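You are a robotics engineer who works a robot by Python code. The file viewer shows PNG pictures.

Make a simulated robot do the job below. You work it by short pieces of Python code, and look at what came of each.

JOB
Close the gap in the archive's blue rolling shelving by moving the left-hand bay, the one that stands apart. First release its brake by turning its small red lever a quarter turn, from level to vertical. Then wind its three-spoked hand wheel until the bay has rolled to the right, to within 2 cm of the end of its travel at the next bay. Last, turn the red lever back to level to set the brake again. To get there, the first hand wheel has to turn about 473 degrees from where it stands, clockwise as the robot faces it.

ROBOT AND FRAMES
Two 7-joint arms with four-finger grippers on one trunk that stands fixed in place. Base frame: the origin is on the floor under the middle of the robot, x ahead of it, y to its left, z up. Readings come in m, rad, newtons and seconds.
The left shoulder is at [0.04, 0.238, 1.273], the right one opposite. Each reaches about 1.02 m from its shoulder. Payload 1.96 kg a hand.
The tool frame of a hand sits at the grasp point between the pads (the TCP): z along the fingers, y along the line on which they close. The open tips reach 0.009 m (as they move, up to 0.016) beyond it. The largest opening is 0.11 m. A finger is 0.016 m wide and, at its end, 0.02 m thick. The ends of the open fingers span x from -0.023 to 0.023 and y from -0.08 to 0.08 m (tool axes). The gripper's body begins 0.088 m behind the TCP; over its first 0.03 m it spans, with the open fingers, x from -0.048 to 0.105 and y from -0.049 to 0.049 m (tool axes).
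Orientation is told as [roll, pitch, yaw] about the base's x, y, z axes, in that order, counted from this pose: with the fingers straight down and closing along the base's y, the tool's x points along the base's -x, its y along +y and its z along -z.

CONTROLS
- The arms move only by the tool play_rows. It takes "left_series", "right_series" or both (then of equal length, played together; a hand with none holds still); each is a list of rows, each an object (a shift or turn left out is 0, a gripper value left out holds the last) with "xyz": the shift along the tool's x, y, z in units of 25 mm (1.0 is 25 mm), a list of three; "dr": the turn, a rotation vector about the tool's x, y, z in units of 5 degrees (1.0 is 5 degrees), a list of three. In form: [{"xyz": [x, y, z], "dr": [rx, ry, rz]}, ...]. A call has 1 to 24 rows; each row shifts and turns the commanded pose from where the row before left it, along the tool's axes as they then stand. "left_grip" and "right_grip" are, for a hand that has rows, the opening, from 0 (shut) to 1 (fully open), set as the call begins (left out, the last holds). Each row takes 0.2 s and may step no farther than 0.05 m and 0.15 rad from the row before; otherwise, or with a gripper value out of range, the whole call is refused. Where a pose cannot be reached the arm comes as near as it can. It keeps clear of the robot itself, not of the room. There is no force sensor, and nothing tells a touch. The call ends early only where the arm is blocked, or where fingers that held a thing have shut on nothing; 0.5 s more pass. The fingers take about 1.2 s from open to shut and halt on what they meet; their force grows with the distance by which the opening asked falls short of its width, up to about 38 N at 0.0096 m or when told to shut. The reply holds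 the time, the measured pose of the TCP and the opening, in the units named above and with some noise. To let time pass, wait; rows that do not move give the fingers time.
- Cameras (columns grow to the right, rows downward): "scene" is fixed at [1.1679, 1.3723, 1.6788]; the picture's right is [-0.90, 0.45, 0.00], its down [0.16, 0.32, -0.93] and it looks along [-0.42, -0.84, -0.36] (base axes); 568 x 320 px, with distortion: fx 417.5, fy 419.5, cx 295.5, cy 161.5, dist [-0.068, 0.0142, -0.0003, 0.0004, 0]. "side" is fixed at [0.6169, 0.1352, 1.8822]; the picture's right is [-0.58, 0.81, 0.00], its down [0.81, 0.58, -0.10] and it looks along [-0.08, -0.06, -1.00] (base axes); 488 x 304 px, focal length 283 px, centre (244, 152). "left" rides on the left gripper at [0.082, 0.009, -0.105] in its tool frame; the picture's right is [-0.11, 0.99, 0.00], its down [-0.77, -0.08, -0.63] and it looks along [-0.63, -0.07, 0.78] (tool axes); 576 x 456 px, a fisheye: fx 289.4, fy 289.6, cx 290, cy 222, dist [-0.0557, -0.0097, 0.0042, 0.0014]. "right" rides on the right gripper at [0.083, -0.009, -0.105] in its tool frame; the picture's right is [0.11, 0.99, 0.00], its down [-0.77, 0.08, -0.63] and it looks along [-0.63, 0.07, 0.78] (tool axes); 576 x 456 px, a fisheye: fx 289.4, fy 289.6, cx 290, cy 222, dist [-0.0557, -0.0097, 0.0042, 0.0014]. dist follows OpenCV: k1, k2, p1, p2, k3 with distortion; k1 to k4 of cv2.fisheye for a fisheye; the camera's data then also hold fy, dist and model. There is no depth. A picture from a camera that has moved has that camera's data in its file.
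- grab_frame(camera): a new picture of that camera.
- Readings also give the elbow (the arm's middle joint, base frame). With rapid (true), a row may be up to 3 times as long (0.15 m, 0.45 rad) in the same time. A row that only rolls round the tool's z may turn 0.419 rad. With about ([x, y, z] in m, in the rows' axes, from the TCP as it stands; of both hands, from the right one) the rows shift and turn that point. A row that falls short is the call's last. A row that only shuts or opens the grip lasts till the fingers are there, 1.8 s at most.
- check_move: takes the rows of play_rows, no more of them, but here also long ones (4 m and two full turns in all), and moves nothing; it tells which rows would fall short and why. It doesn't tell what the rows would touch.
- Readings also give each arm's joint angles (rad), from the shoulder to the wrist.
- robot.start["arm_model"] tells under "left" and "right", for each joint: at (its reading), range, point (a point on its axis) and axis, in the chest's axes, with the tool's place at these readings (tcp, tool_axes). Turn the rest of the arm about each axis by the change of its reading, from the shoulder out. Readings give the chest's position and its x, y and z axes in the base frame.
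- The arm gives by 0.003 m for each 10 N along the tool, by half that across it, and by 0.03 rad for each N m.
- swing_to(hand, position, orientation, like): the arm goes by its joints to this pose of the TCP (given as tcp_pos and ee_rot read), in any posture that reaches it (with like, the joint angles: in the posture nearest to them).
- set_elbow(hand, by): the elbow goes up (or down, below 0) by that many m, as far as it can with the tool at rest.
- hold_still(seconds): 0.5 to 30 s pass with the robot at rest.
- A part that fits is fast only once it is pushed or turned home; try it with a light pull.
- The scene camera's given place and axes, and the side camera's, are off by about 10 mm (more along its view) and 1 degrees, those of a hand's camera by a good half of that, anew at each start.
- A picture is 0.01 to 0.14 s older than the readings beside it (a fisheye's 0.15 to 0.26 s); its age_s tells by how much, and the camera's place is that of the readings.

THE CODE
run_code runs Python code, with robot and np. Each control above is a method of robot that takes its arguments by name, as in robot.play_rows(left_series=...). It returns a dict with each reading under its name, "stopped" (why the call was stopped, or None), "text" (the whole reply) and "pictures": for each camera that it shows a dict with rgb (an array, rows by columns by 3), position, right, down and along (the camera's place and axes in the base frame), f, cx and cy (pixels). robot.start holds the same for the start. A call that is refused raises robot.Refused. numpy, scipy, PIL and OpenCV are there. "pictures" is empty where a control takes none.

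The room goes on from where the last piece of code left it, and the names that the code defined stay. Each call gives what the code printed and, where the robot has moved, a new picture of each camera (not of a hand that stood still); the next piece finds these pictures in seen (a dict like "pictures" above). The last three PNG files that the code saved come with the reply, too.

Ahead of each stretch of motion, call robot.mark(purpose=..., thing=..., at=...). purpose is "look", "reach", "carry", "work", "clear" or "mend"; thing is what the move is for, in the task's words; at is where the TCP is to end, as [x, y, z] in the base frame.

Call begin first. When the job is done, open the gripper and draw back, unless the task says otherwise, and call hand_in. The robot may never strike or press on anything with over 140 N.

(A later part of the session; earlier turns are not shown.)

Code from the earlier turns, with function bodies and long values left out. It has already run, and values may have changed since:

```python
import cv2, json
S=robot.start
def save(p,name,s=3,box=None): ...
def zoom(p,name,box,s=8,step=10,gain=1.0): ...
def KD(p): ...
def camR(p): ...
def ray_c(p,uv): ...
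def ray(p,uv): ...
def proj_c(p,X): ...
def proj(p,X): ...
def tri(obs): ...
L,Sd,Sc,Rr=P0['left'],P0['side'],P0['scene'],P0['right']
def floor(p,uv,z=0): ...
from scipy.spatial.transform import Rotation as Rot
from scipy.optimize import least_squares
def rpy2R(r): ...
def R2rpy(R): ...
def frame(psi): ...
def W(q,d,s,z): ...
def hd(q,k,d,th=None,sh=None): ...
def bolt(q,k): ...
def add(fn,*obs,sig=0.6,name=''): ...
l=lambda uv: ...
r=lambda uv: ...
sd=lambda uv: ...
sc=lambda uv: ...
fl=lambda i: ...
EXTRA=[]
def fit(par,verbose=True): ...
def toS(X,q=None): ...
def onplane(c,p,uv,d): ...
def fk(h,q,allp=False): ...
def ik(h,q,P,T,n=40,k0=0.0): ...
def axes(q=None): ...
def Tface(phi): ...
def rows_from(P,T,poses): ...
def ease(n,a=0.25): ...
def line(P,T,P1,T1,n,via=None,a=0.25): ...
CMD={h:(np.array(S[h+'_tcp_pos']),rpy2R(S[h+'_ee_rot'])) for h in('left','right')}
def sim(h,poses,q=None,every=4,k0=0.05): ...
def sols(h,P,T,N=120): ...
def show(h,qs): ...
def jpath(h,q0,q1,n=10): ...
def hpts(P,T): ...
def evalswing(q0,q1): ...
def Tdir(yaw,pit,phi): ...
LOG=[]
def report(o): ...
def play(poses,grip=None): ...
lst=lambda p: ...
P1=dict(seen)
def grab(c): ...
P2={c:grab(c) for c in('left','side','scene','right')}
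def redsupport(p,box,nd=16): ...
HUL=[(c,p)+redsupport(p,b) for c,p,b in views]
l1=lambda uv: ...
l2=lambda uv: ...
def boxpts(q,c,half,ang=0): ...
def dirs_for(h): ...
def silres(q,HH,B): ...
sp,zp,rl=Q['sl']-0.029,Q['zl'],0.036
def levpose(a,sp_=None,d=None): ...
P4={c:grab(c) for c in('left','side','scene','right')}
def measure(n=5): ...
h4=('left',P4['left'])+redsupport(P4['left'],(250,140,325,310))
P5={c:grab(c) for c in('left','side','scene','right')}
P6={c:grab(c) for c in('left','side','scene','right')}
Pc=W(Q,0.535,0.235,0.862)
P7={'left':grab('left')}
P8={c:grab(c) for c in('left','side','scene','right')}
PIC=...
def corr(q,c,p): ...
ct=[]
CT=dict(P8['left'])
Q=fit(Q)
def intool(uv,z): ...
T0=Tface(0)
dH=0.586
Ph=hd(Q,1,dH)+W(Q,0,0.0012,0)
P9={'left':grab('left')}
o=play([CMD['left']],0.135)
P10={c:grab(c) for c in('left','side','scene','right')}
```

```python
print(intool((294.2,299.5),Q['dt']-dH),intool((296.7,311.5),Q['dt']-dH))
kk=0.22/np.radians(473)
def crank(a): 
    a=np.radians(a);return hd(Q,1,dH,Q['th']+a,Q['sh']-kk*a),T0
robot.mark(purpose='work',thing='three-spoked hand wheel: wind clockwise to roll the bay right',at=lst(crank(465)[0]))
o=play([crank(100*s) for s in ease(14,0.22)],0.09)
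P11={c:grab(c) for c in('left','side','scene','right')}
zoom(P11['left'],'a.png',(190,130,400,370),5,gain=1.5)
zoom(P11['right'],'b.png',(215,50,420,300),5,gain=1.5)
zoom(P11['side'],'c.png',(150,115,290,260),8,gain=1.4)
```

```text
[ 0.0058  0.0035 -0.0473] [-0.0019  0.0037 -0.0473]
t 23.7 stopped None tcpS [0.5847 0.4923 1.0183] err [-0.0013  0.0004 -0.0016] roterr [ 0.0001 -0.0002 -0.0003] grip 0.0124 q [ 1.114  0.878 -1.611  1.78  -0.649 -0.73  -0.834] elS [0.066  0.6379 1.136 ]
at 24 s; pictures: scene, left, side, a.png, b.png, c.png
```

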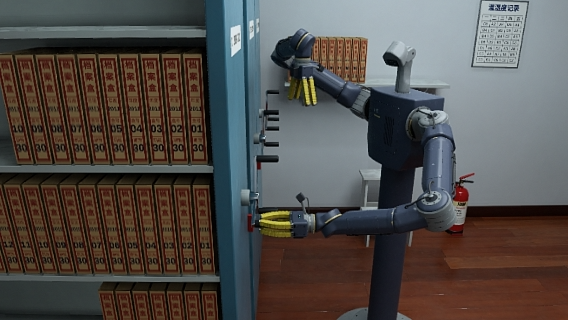

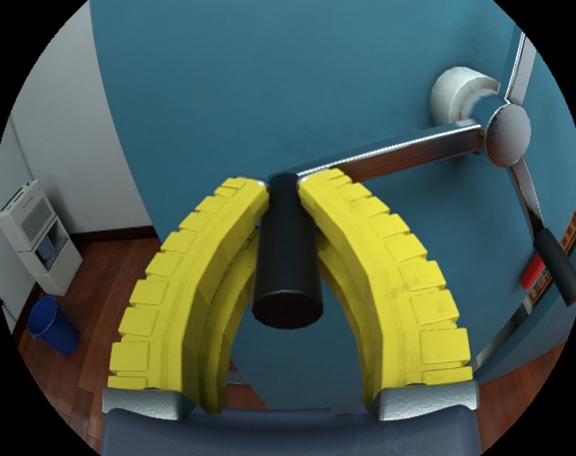

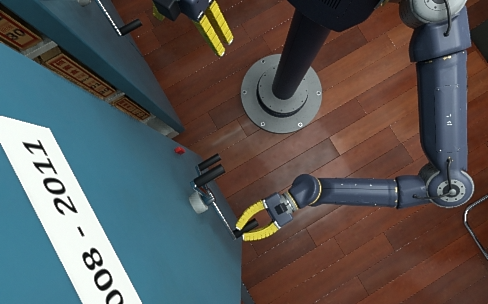

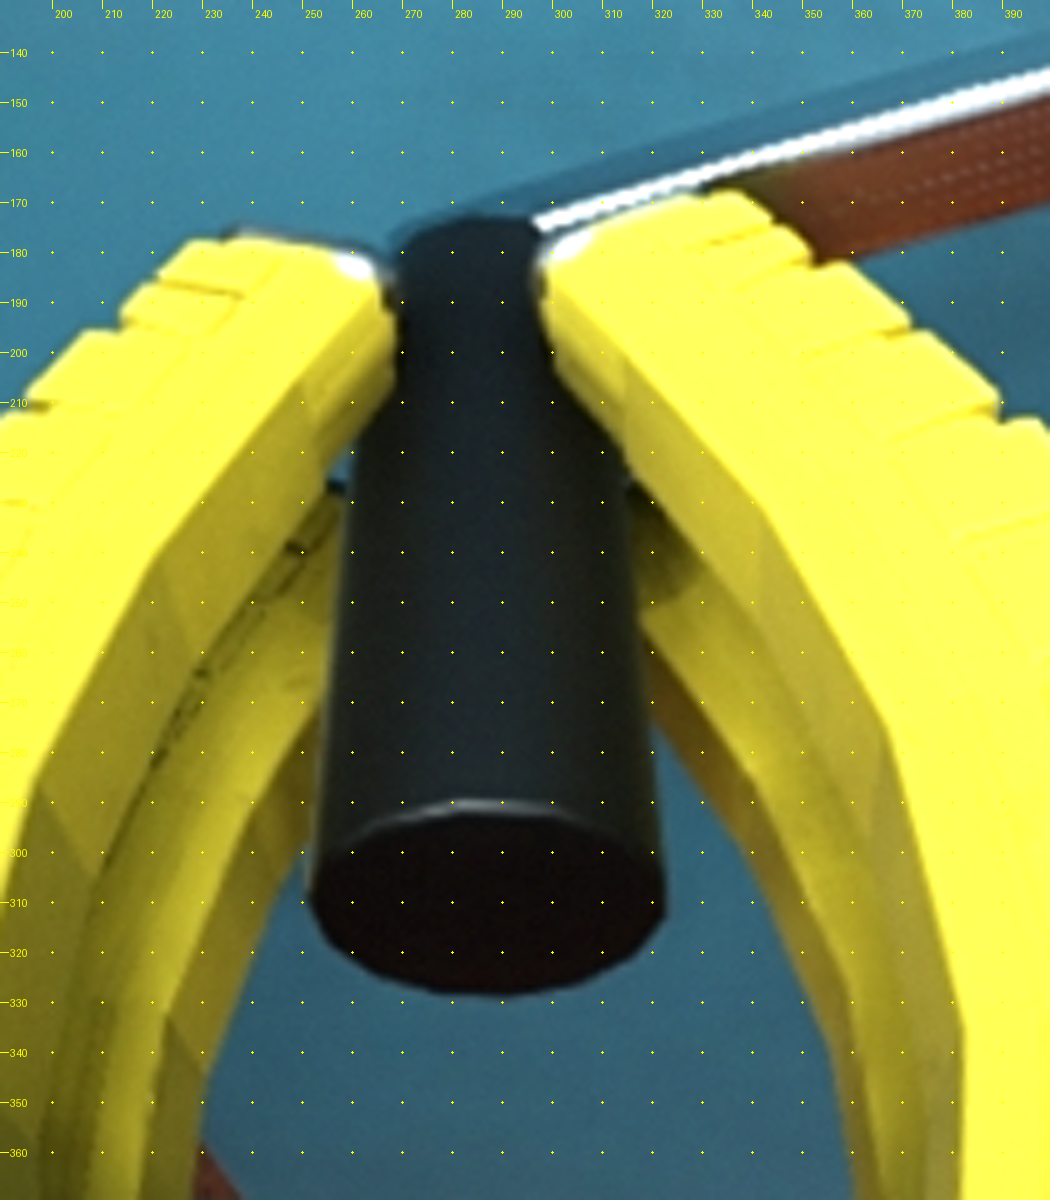

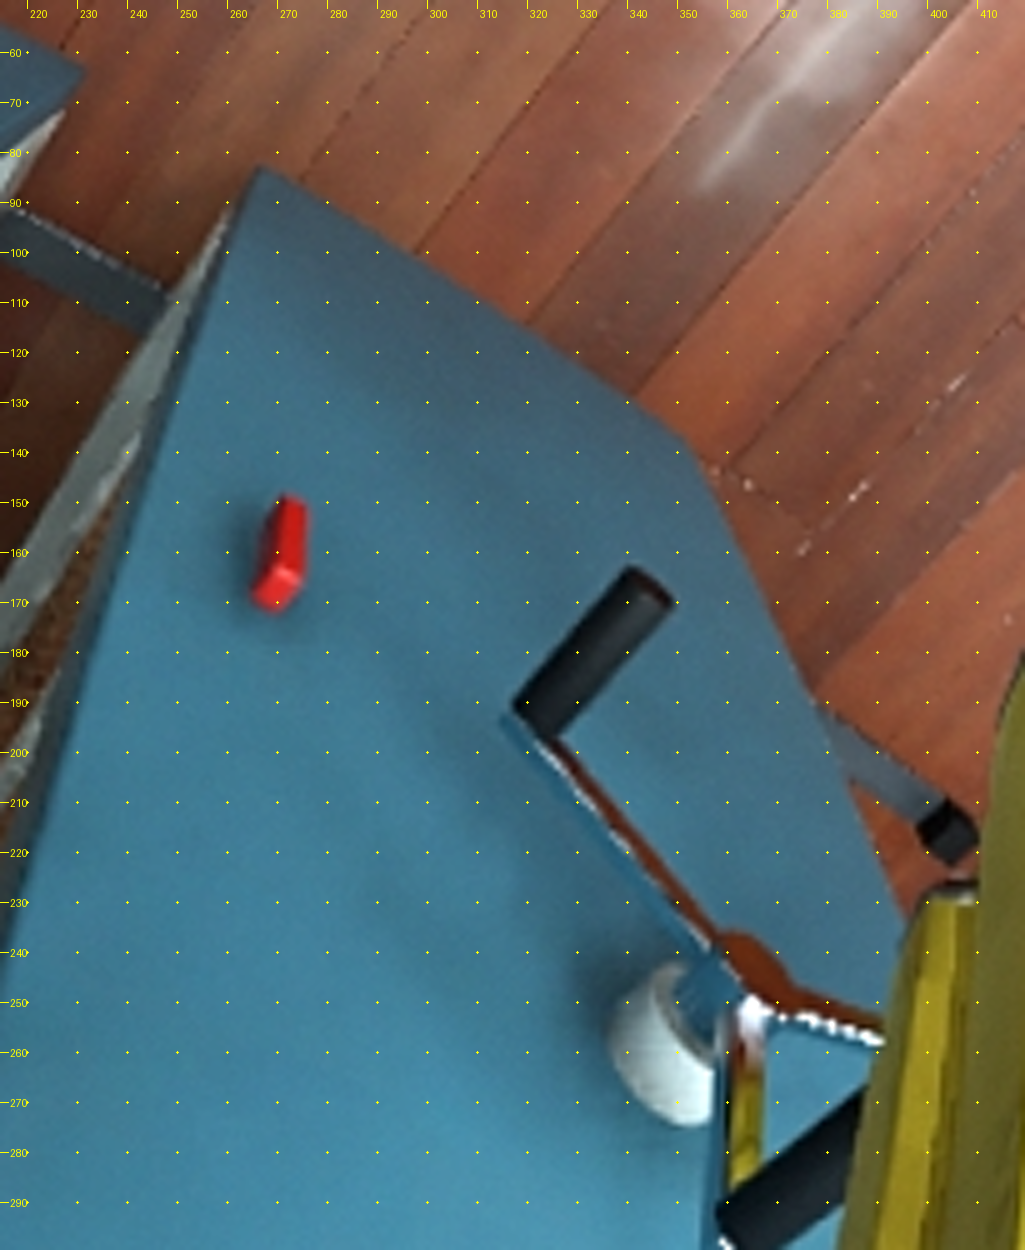

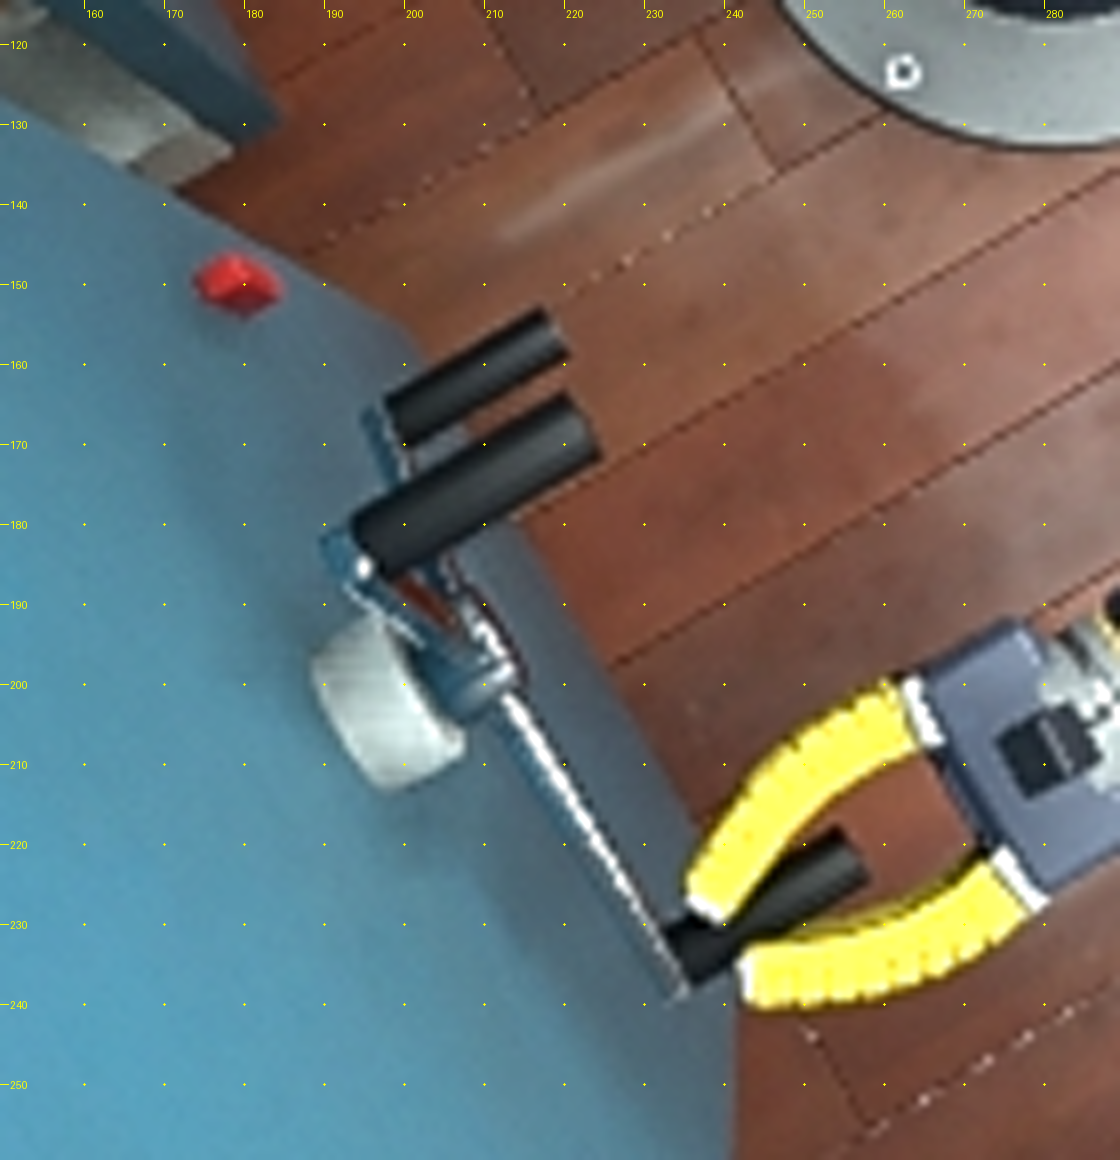

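```python
def rect(c,p,d,s0,s1,z0,z1,res=0.001):
    ss=np.arange(s1,s0,-res);zz=np.arange(z1,z0,-res);Sg,Zg=np.meshgrid(ss,zz)
    X=np.stack([np.full(Sg.size,d),Sg.ravel(),Zg.ravel()],1)@frame(Q['psi']).T
    uv=proj(corr(Q,c,p),X).astype(np.float32).reshape(*Sg.shape,2)
    return cv2.remap(np.asarray(p['rgb']).astype(np.uint8),uv[...,0],uv[...,1],cv2.INTER_CUBIC),ss,zz
def withrgb(p,p2): o_=dict(p);o_['rgb']=p2['rgb'];return o_
def edges(c,p,z0,z1,s0=-0.2,s1=0.2,thr=1.0):
    im,ss,zz=rect(c,p,Q['df'],s0,s1,z0,z1,0.0005);pr=im.astype(float).mean(0);g=np.linalg.norm(np.gradient(pr,axis=0),axis=1)
    return [(round(ss[i],4),round(g[i],1)) for i in range(3,len(g)-3) if g[i]==g[max(0,i-5):i+6].max() and g[i]>thr]
print('right0',edges('right',Rr,0.5,0.8));print('right1',edges('right',withrgb(Rr,P11['right']),0.5,0.8))
print('side0',edges('side',Sd,1.0,1.3));print('side1',edges('side',P11['side'],1.0,1.3))
print('label0',edges('side',Sd,1.62,1.64,0.05,0.4,3));print('label1',edges('side',P11['side'],1.62,1.64,0.05,0.4,3))
for uv in [(219,155.8),(222.4,167.5),(256.2,220.8)]: print(onplane('side',Sd,uv,Q['dt']))
tp=np.array([onplane('side',Sd,uv,Q['dt']) for uv in [(219,155.8),(222.4,167.5),(256.2,220.8)]])
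def wheelfit(obs,x0):
    so=least_squares(lambda x:np.concatenate([proj(corr(Q,c,p),hd(Q,k,Q['dt'],Q['th']+np.radians(x[0]),Q['sh']-x[1]))[0]-uv for c,p,k,uv in obs]),x0,x_scale=[1,.001]);print('turn,shift',so.x,so.fun);return so.x
wheelfit([('side',Sd,0,(219,155.8)),('side',Sd,2,(222.4,167.5)),('side',Sd,1,(256.2,220.8)),('right',Rr,0,(345.2,166.2))],[100,.046])
print(intool((287.3,309.5),Q['dt']-dH))
print('gap23 L',edges('left',L,0.2,0.6,-0.75,-0.55,0.3),'R',edges('right',Rr,0.2,0.6,-0.75,-0.55,0.3),'P1',edges('left',P1['left'],0.5,0.75,-0.75,-0.55,0.3))
save(rect('right',Rr,Q['df'],-0.8,0.4,0.0,0.9)[0]*2,'a.png',1)
```

```text
right0 [(0.135, 3.2), (0.1175, 4.7), (0.091, 2.1), (0.087, 2.2), (0.0785, 1.8), (0.008, 1.6), (-0.047, 2.5), (-0.0535, 2.5), (-0.062, 3.1), (-0.074, 1.2), (-0.084, 1.5), (-0.0915, 9.7), (-0.1085, 1.4)]
right1 [(0.1785, 1.5), (0.1645, 1.3), (0.0905, 4.4), (0.079, 5.8), (0.059, 2.7), (-0.0485, 3.1), (-0.056, 2.3), (-0.0635, 2.7), (-0.084, 1.4), (-0.0915, 10.0), (-0.108, 2.1), (-0.1135, 1.2)]
side0 [(0.133, 2.0), (0.125, 2.8), (0.119, 1.4), (0.0955, 2.9), (0.09, 3.9), (0.0845, 3.7), (0.0785, 2.9), (0.073, 3.1), (0.067, 2.8), (0.0605, 1.9), (0.047, 1.1), (0.0375, 1.3), (0.03, 4.1), (0.0215, 5.7), (0.0135, 7.0), (-0.002, 3.3), (-0.106, 1.4)]
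side1 [(0.0895, 1.9), (0.074, 3.4), (0.067, 3.2), (0.0605, 1.7), (0.047, 1.0), (0.037, 1.3), (0.03, 4.1), (0.0215, 5.7), (0.0135, 6.8), (-0.0025, 2.7), (-0.1065, 1.5)]
label0 [(0.395, 22.9), (0.3915, 23.1), (0.36, 3.0), (0.3185, 3.2), (0.311, 3.2), (0.25, 73.6), (0.2315, 3.0), (0.2225, 3.0), (0.2045, 3.1)]
label1 [(0.395, 22.7), (0.391, 22.6), (0.2805, 3.2), (0.2395, 4.5), (0.234, 6.0), (0.2295, 6.1), (0.225, 5.9), (0.221, 5.7), (0.2165, 5.7), (0.21, 5.8), (0.205, 11.2)]
[0.5387 0.2626 0.9607]
[0.5387 0.3184 1.1971]
[0.5387 0.4898 1.0416]
turn,shift [99.687  0.045] [ 0.1968  0.1268  0.1127 -0.2259  0.2493 -0.073  -0.5787  0.7473]
[-0.0002  0.0004 -0.0473]
gap23 L [(-0.6435, 1.3), (-0.672, 1.3)] R [(-0.6445, 2.0), (-0.6735, 1.8), (-0.6905, 0.3)] P1 [(-0.6405, 1.5), (-0.6735, 1.4)]
at 24 s; pictures: a.png
```

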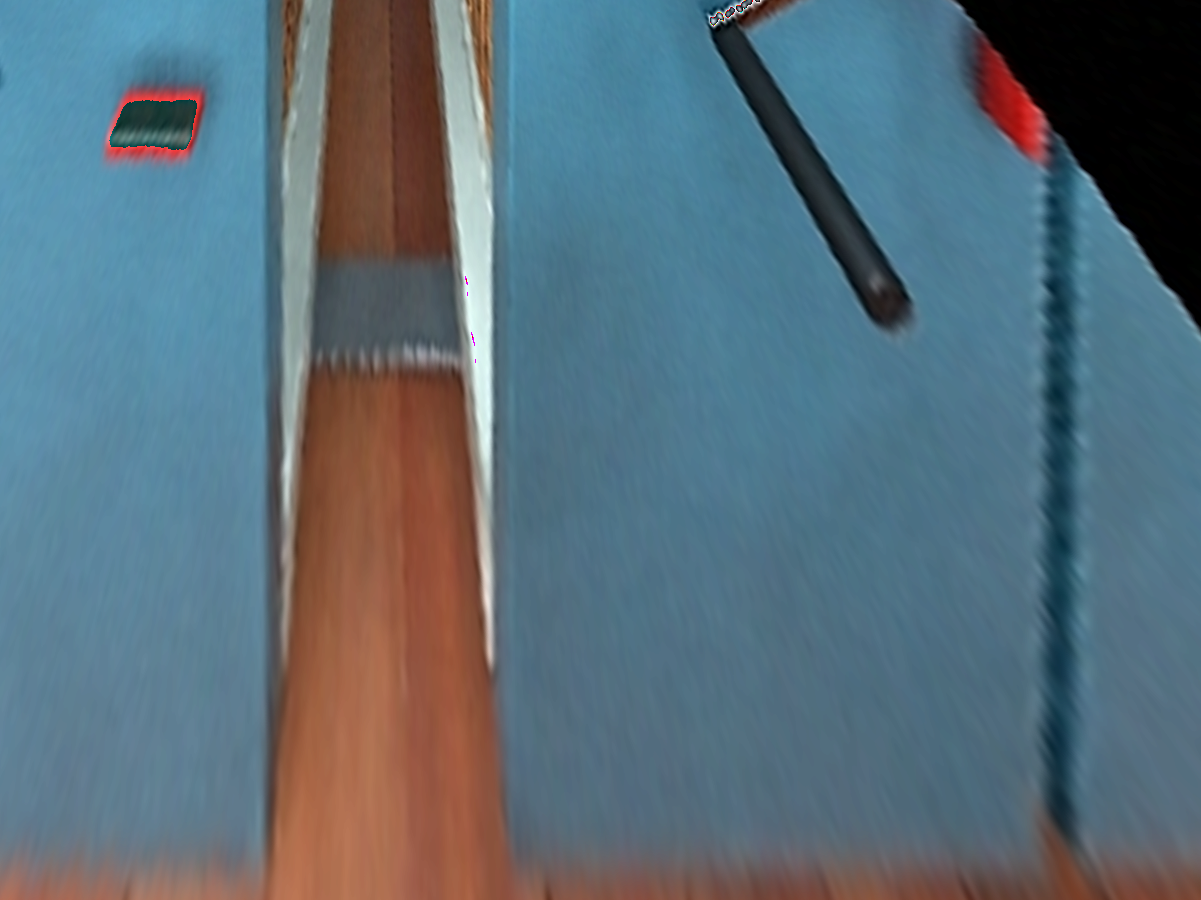

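```python
kk=0.0448/np.radians(99.7)
ps=[crank(100+190*s) for s in ease(21,0.14)]
o=play(ps)
P12={c:grab(c) for c in('left','side','scene','right')}
zoom(P12['left'],'a.png',(190,130,400,370),4,gain=1.5)
zoom(P12['side'],'c.png',(140,90,280,235),8,gain=1.4)
print('right',edges('right',withrgb(Rr,P12['right']),0.3,0.6));print('side',edges('side',P12['side'],1.2,1.4));print('label',edges('side',P12['side'],1.62,1.64,0.0,0.2,3))
```

```text
t 28.3 stopped None tcpS [0.5861 0.1338 1.0636] err [0.0001 0.0009 0.0056] roterr [ 0.0005 -0.0178  0.0027] grip 0.0124 q [ 1.141  0.257 -1.714  2.026  0.002 -1.679 -1.026] elS [0.2708 0.4683 1.0864]
right [(0.1955, 1.1), (0.1885, 2.5), (0.1775, 1.6), (0.005, 4.5), (-0.0665, 2.1), (-0.077, 2.5), (-0.091, 4.7), (-0.1085, 1.2)]
side [(0.0105, 1.9), (0.0045, 5.5), (-0.004, 9.7), (-0.011, 2.3), (-0.1035, 1.2)]
label []
at 28 s; pictures: scene, left, side, a.png, c.png
```

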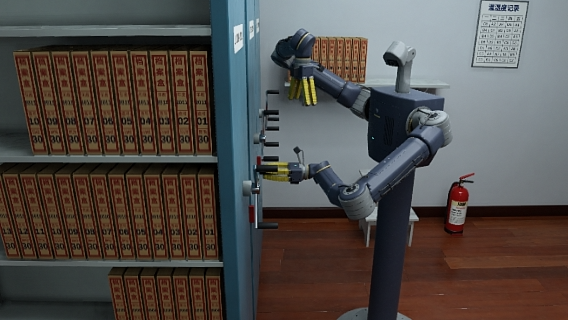

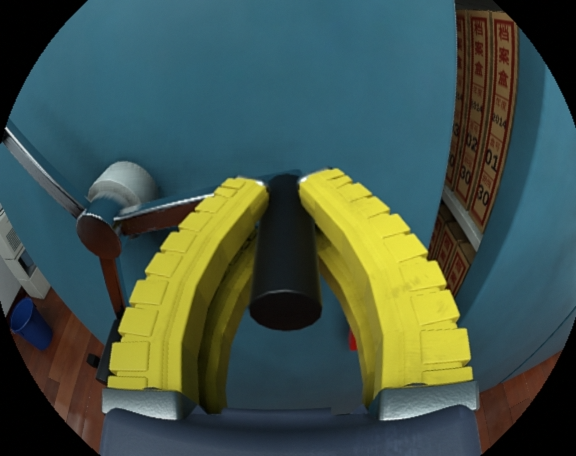

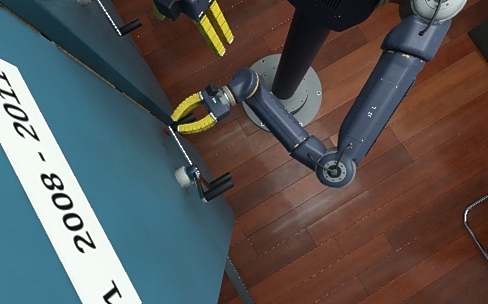

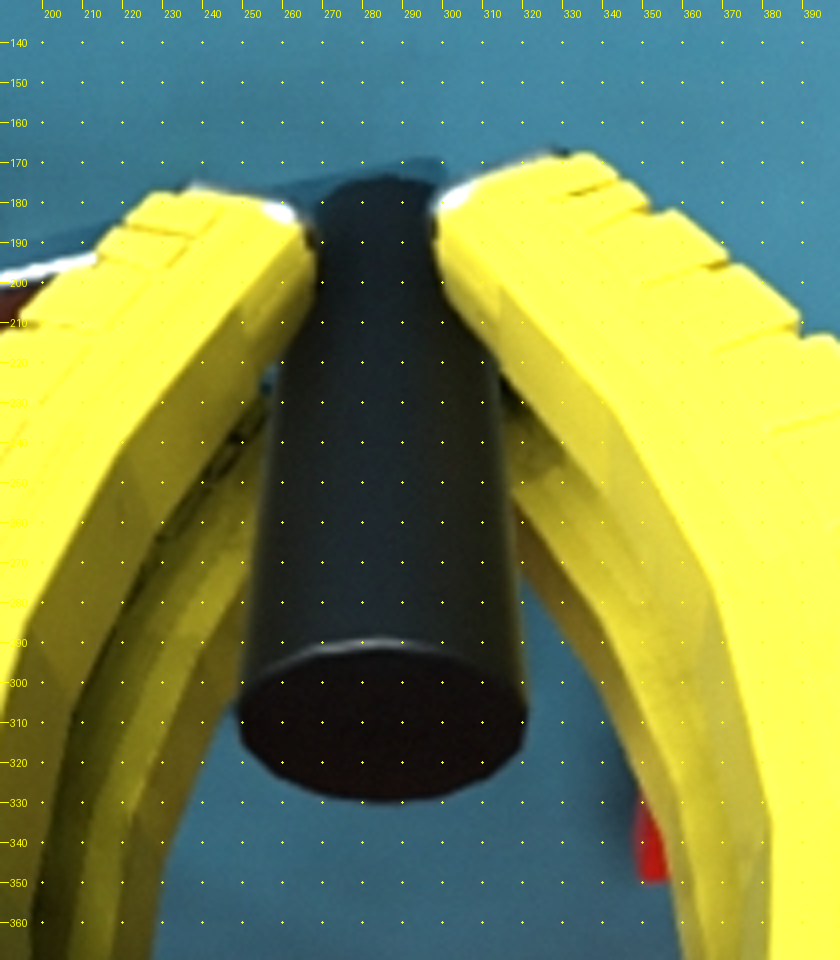

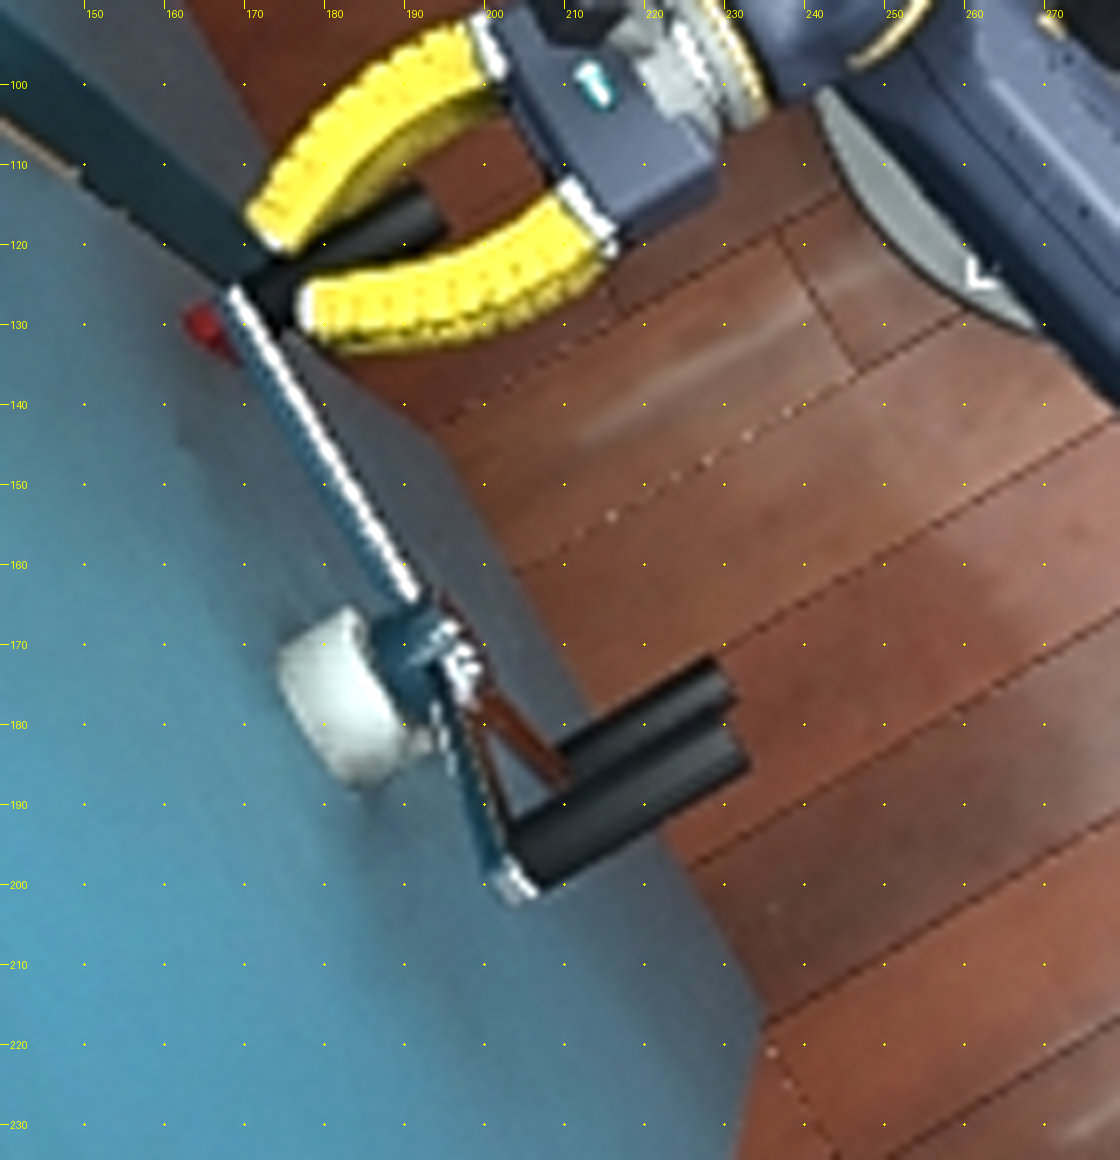

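```python
x=wheelfit([('side',Sd,1,(193.8,115)),('side',Sd,2,(230.3,174)),('side',Sd,0,(231.3,181.7))],[290,.13])
kk=0.1298/np.radians(288)
ps=[crank(290+178*s) for s in ease(22,0.22)]
o=play(ps)
P13={c:grab(c) for c in('left','side','scene','right')}
zoom(P13['left'],'a.png',(190,130,400,370),4,gain=1.5)
zoom(P13['side'],'c.png',(125,70,265,215),8,gain=1.4)
save(P13['right'],'b.png',2)
print('right',edges('right',withrgb(Rr,P13['right']),0.3,0.6));print('side',edges('side',P13['side'],1.2,1.4))
```

```text
turn,shift [286.2642   0.128 ] [ 0.1335  0.3232 -0.2712 -0.1001 -0.0091 -0.14  ]
t 33.0 stopped None tcpS [0.5856 0.3325 1.0395] err [-0.0004  0.0019  0.0004] roterr [ 0.0003 -0.0018  0.0027] grip 0.0124 q [ 1.316  0.635 -1.911  2.002 -0.237 -1.295 -0.822] elS [0.1753 0.5974 1.1665]
right [(0.161, 1.1), (-0.0735, 3.7), (-0.0805, 1.1), (-0.092, 1.1), (-0.1095, 3.3)]
side [(-0.0795, 7.0), (-0.111, 1.4), (-0.119, 1.3)]
at 33 s; pictures: scene, left, side, a.png, c.png, b.png
```

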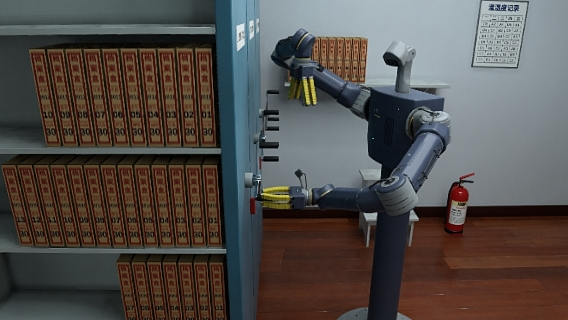

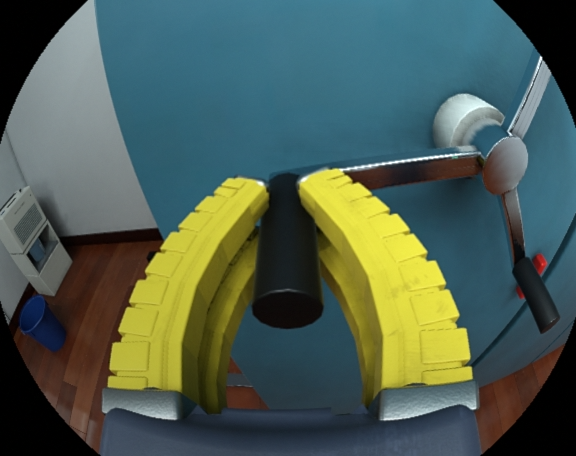

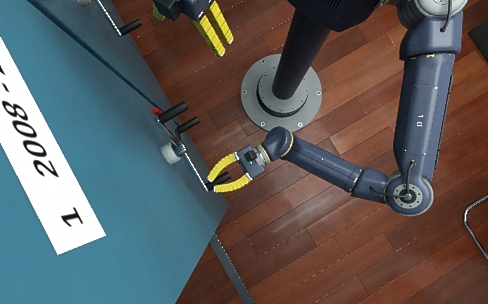

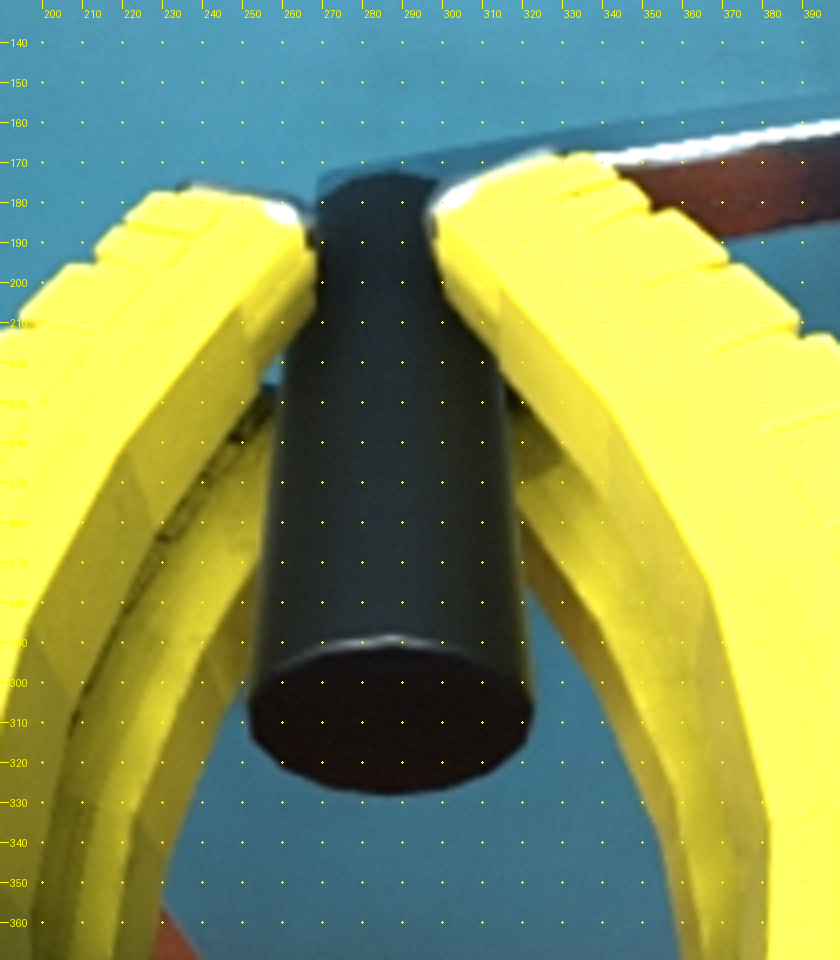

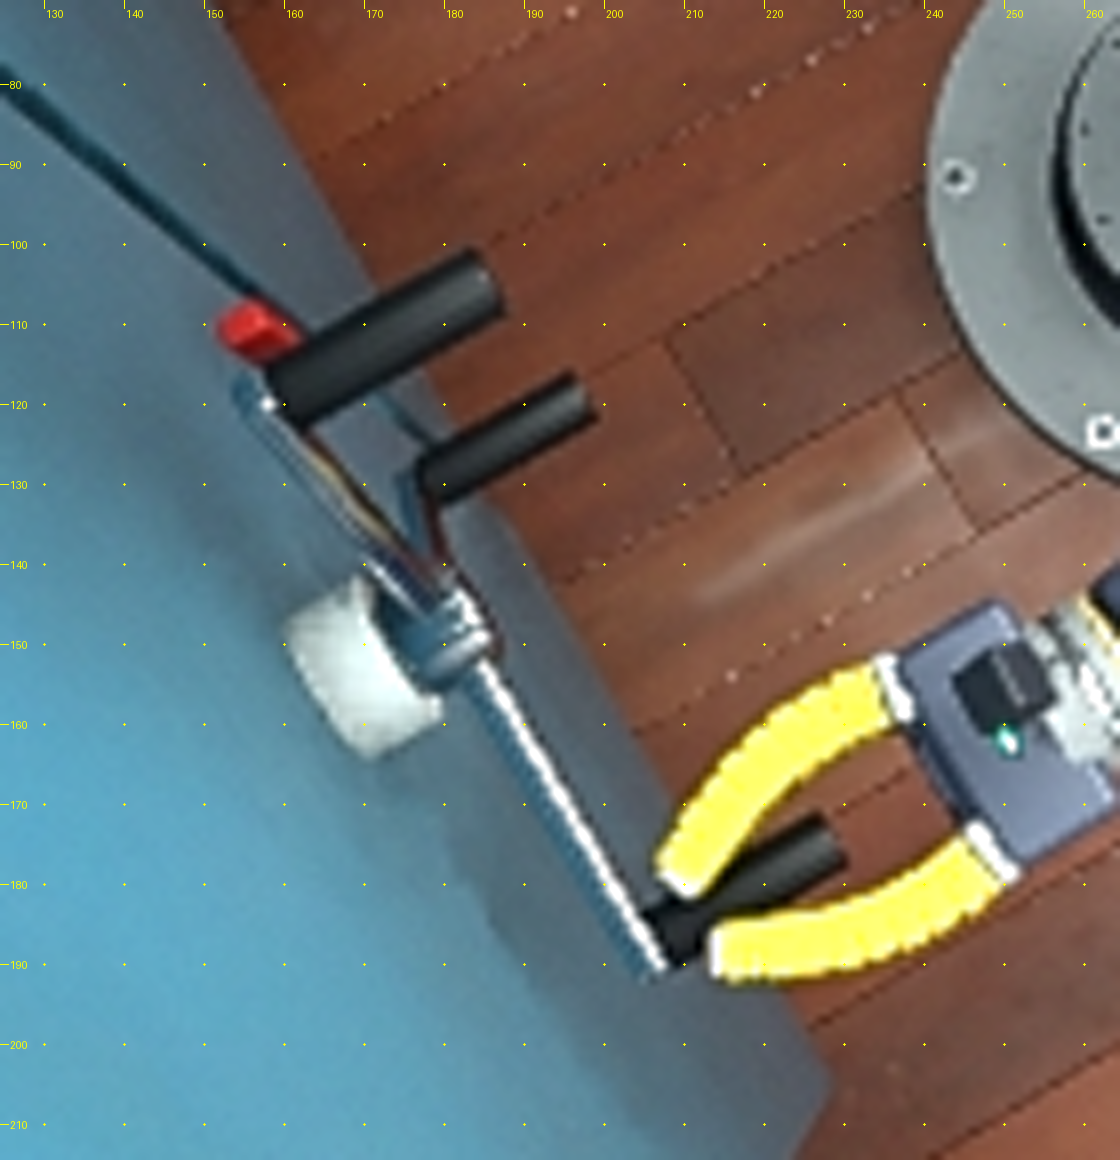

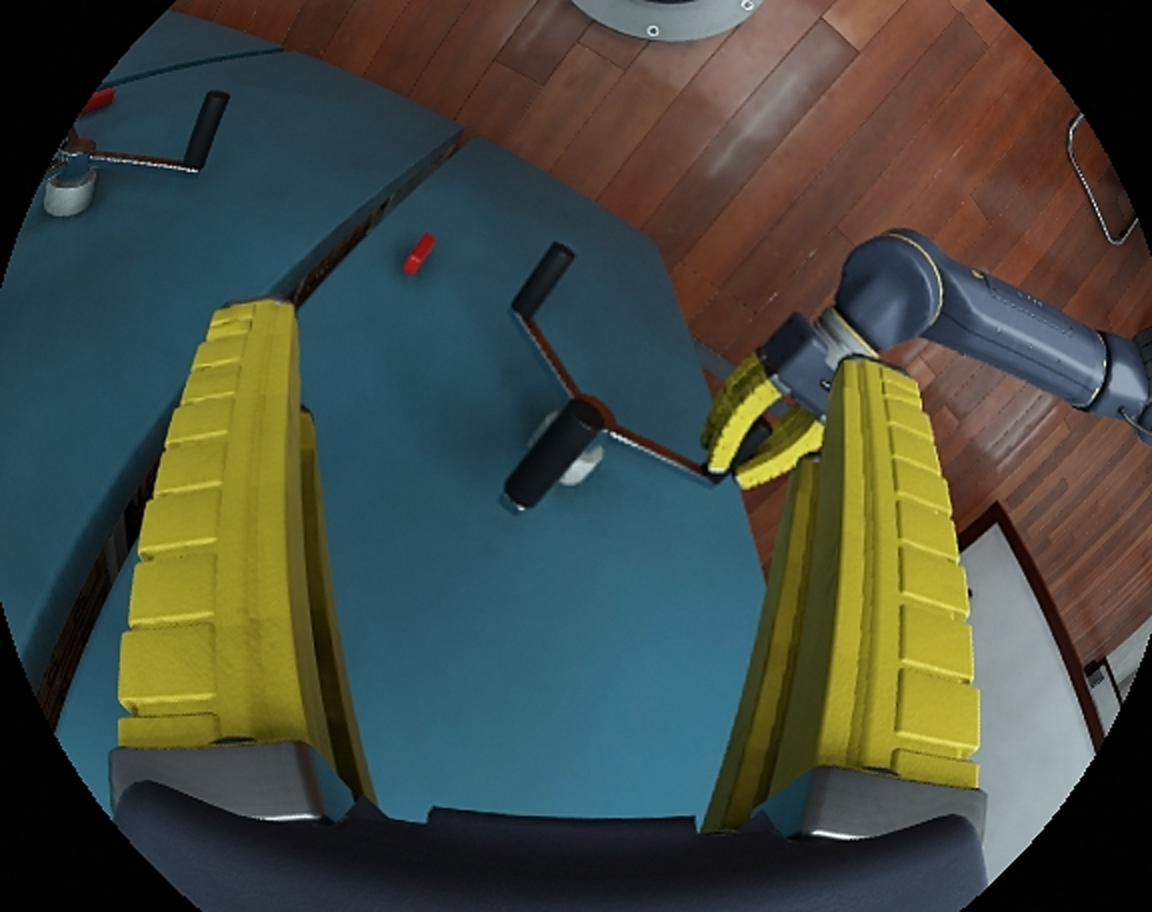

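```python
x=wheelfit([('side',Sd,2,(185.8,104)),('side',Sd,0,(197.7,118.4)),('side',Sd,1,(228.7,174))],[468,.21])
o=play([crank(a) for a in (470,472,474,475.5)])
P14={c:grab(c) for c in('side','scene','right','left')}
zoom(P13['left'],'a.png',(400,40,576,350),4,gain=1.5)
zoom(P14['left'],'b.png',(400,40,576,350),4,gain=1.5)
zoom(P14['side'],'c.png',(125,70,265,215),8,gain=1.4)
for P in (P13,P14): print('right',edges('right',withrgb(Rr,P['right']),0.3,0.6),'side',edges('side',P['side'],1.2,1.4))
```

```text
turn,shift [468.6701   0.2097] [-0.1046  0.2355 -0.2142  0.3318 -0.1382 -0.2935]
t 33.9 stopped None tcpS [0.5842 0.3303 1.0502] err [-0.0018  0.0028 -0.0072] roterr [-0.0042  0.0088  0.0039] grip 0.0124 q [ 1.332  0.639 -1.899  2.026 -0.194 -1.299 -0.845] elS [0.1757 0.5975 1.1744]
right [(0.161, 1.1), (-0.0735, 3.7), (-0.0805, 1.1), (-0.092, 1.1), (-0.1095, 3.3)] side [(-0.0795, 7.0), (-0.111, 1.4), (-0.119, 1.3)]
right [(-0.076, 3.4), (-0.11, 3.5)] side [(-0.0815, 7.1), (-0.1105, 1.5), (-0.119, 1.4)]
at 34 s; pictures: scene, left, side, a.png, b.png, c.png
```

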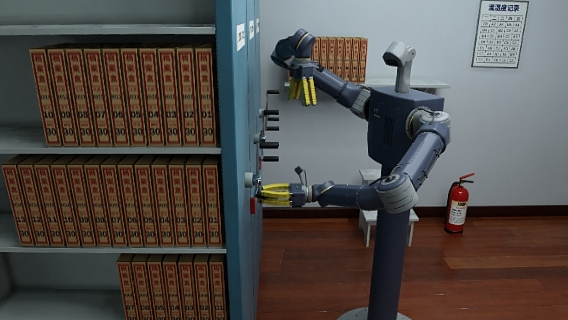

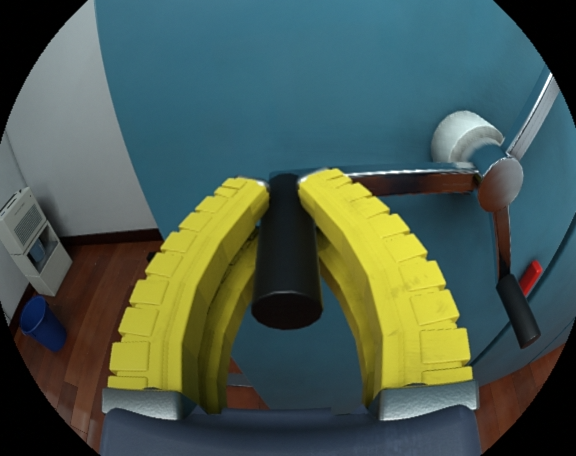

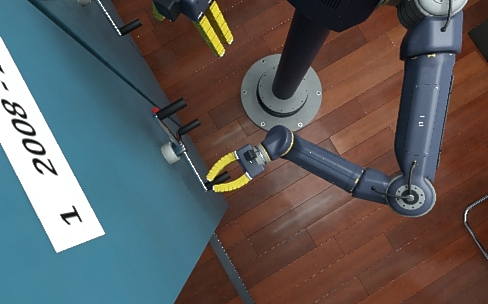

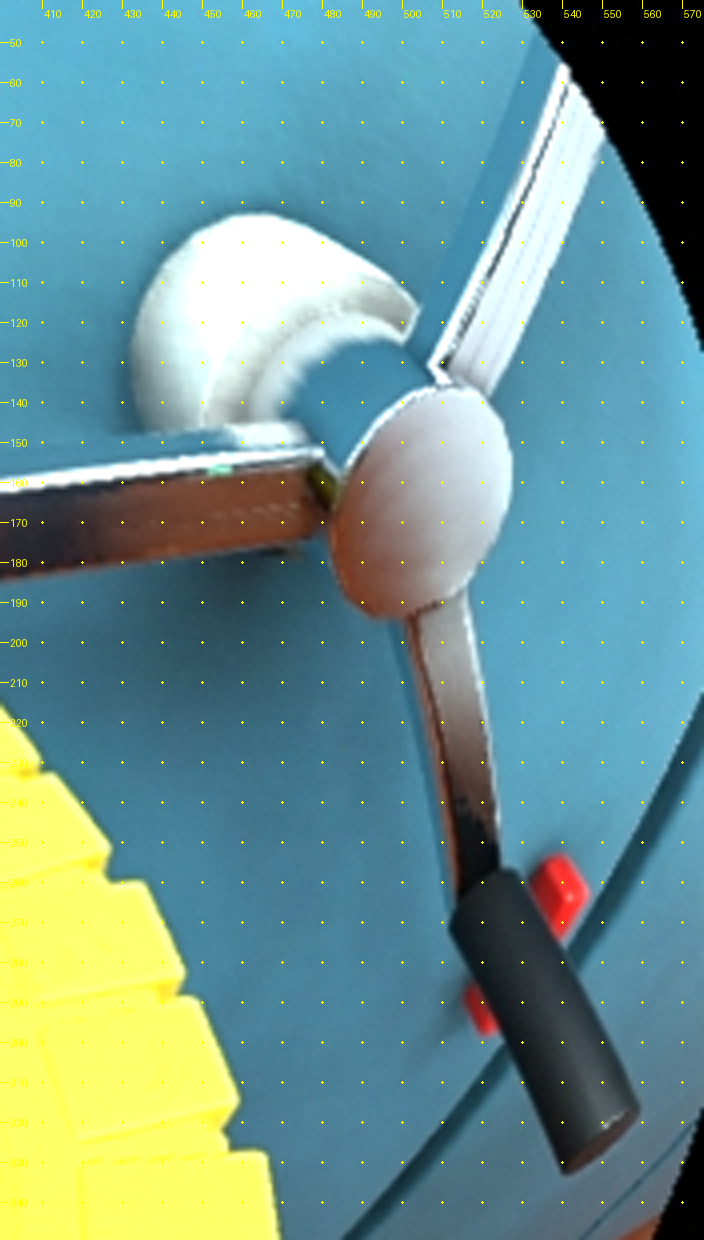

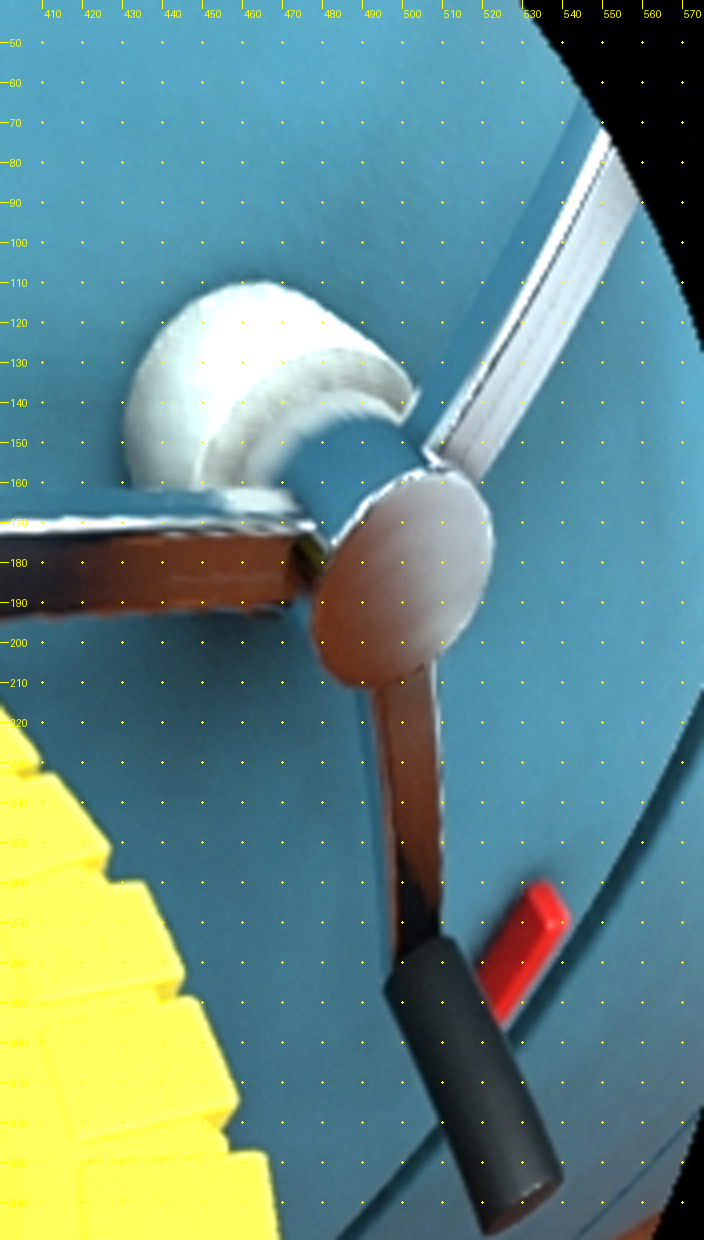

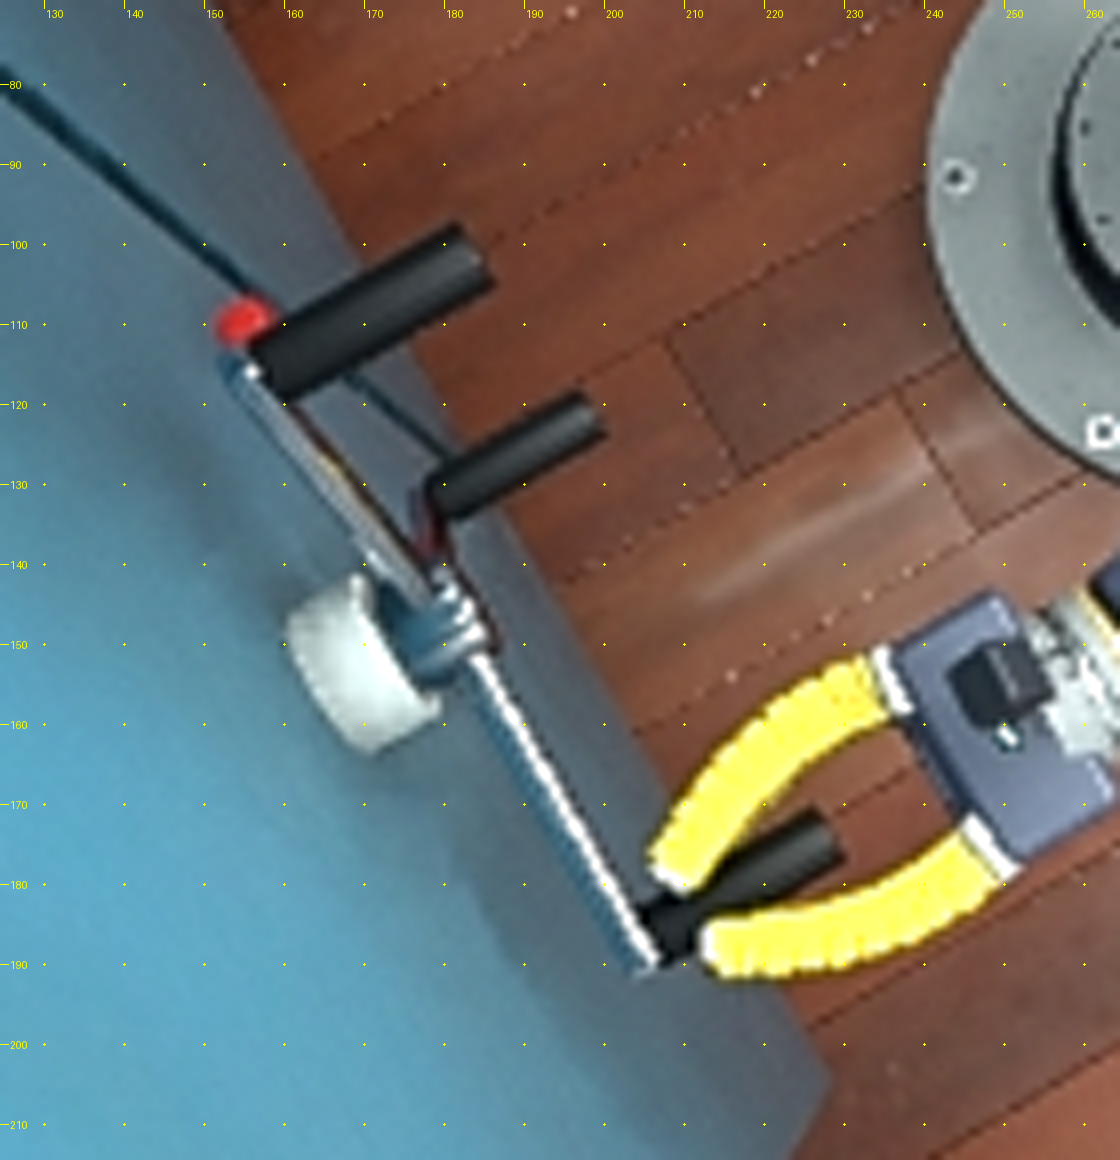

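```python
x=wheelfit([('side',Sd,2,(184.2,100.8)),('side',Sd,0,(198.8,120.7)),('side',Sd,1,(228.4,173.5))],[473,.21])
p=grab('side');zoom(p,'c.png',(125,70,265,215),8,gain=1.4)
pl=grab('left');print(toS(pl['position']),toS(P14['left']['position']),toS(P13['left']['position']))
zoom(pl,'b.png',(400,40,576,350),4,gain=1.5)
```

```text
turn,shift [472.9565   0.2114] [-0.2287  0.3446  0.003   0.1785 -0.2416 -0.2447]
[0.4832 0.3213 1.1346] [0.4832 0.3213 1.1346] [0.4807 0.3238 1.1222]
at 34 s; pictures: c.png, b.png
```

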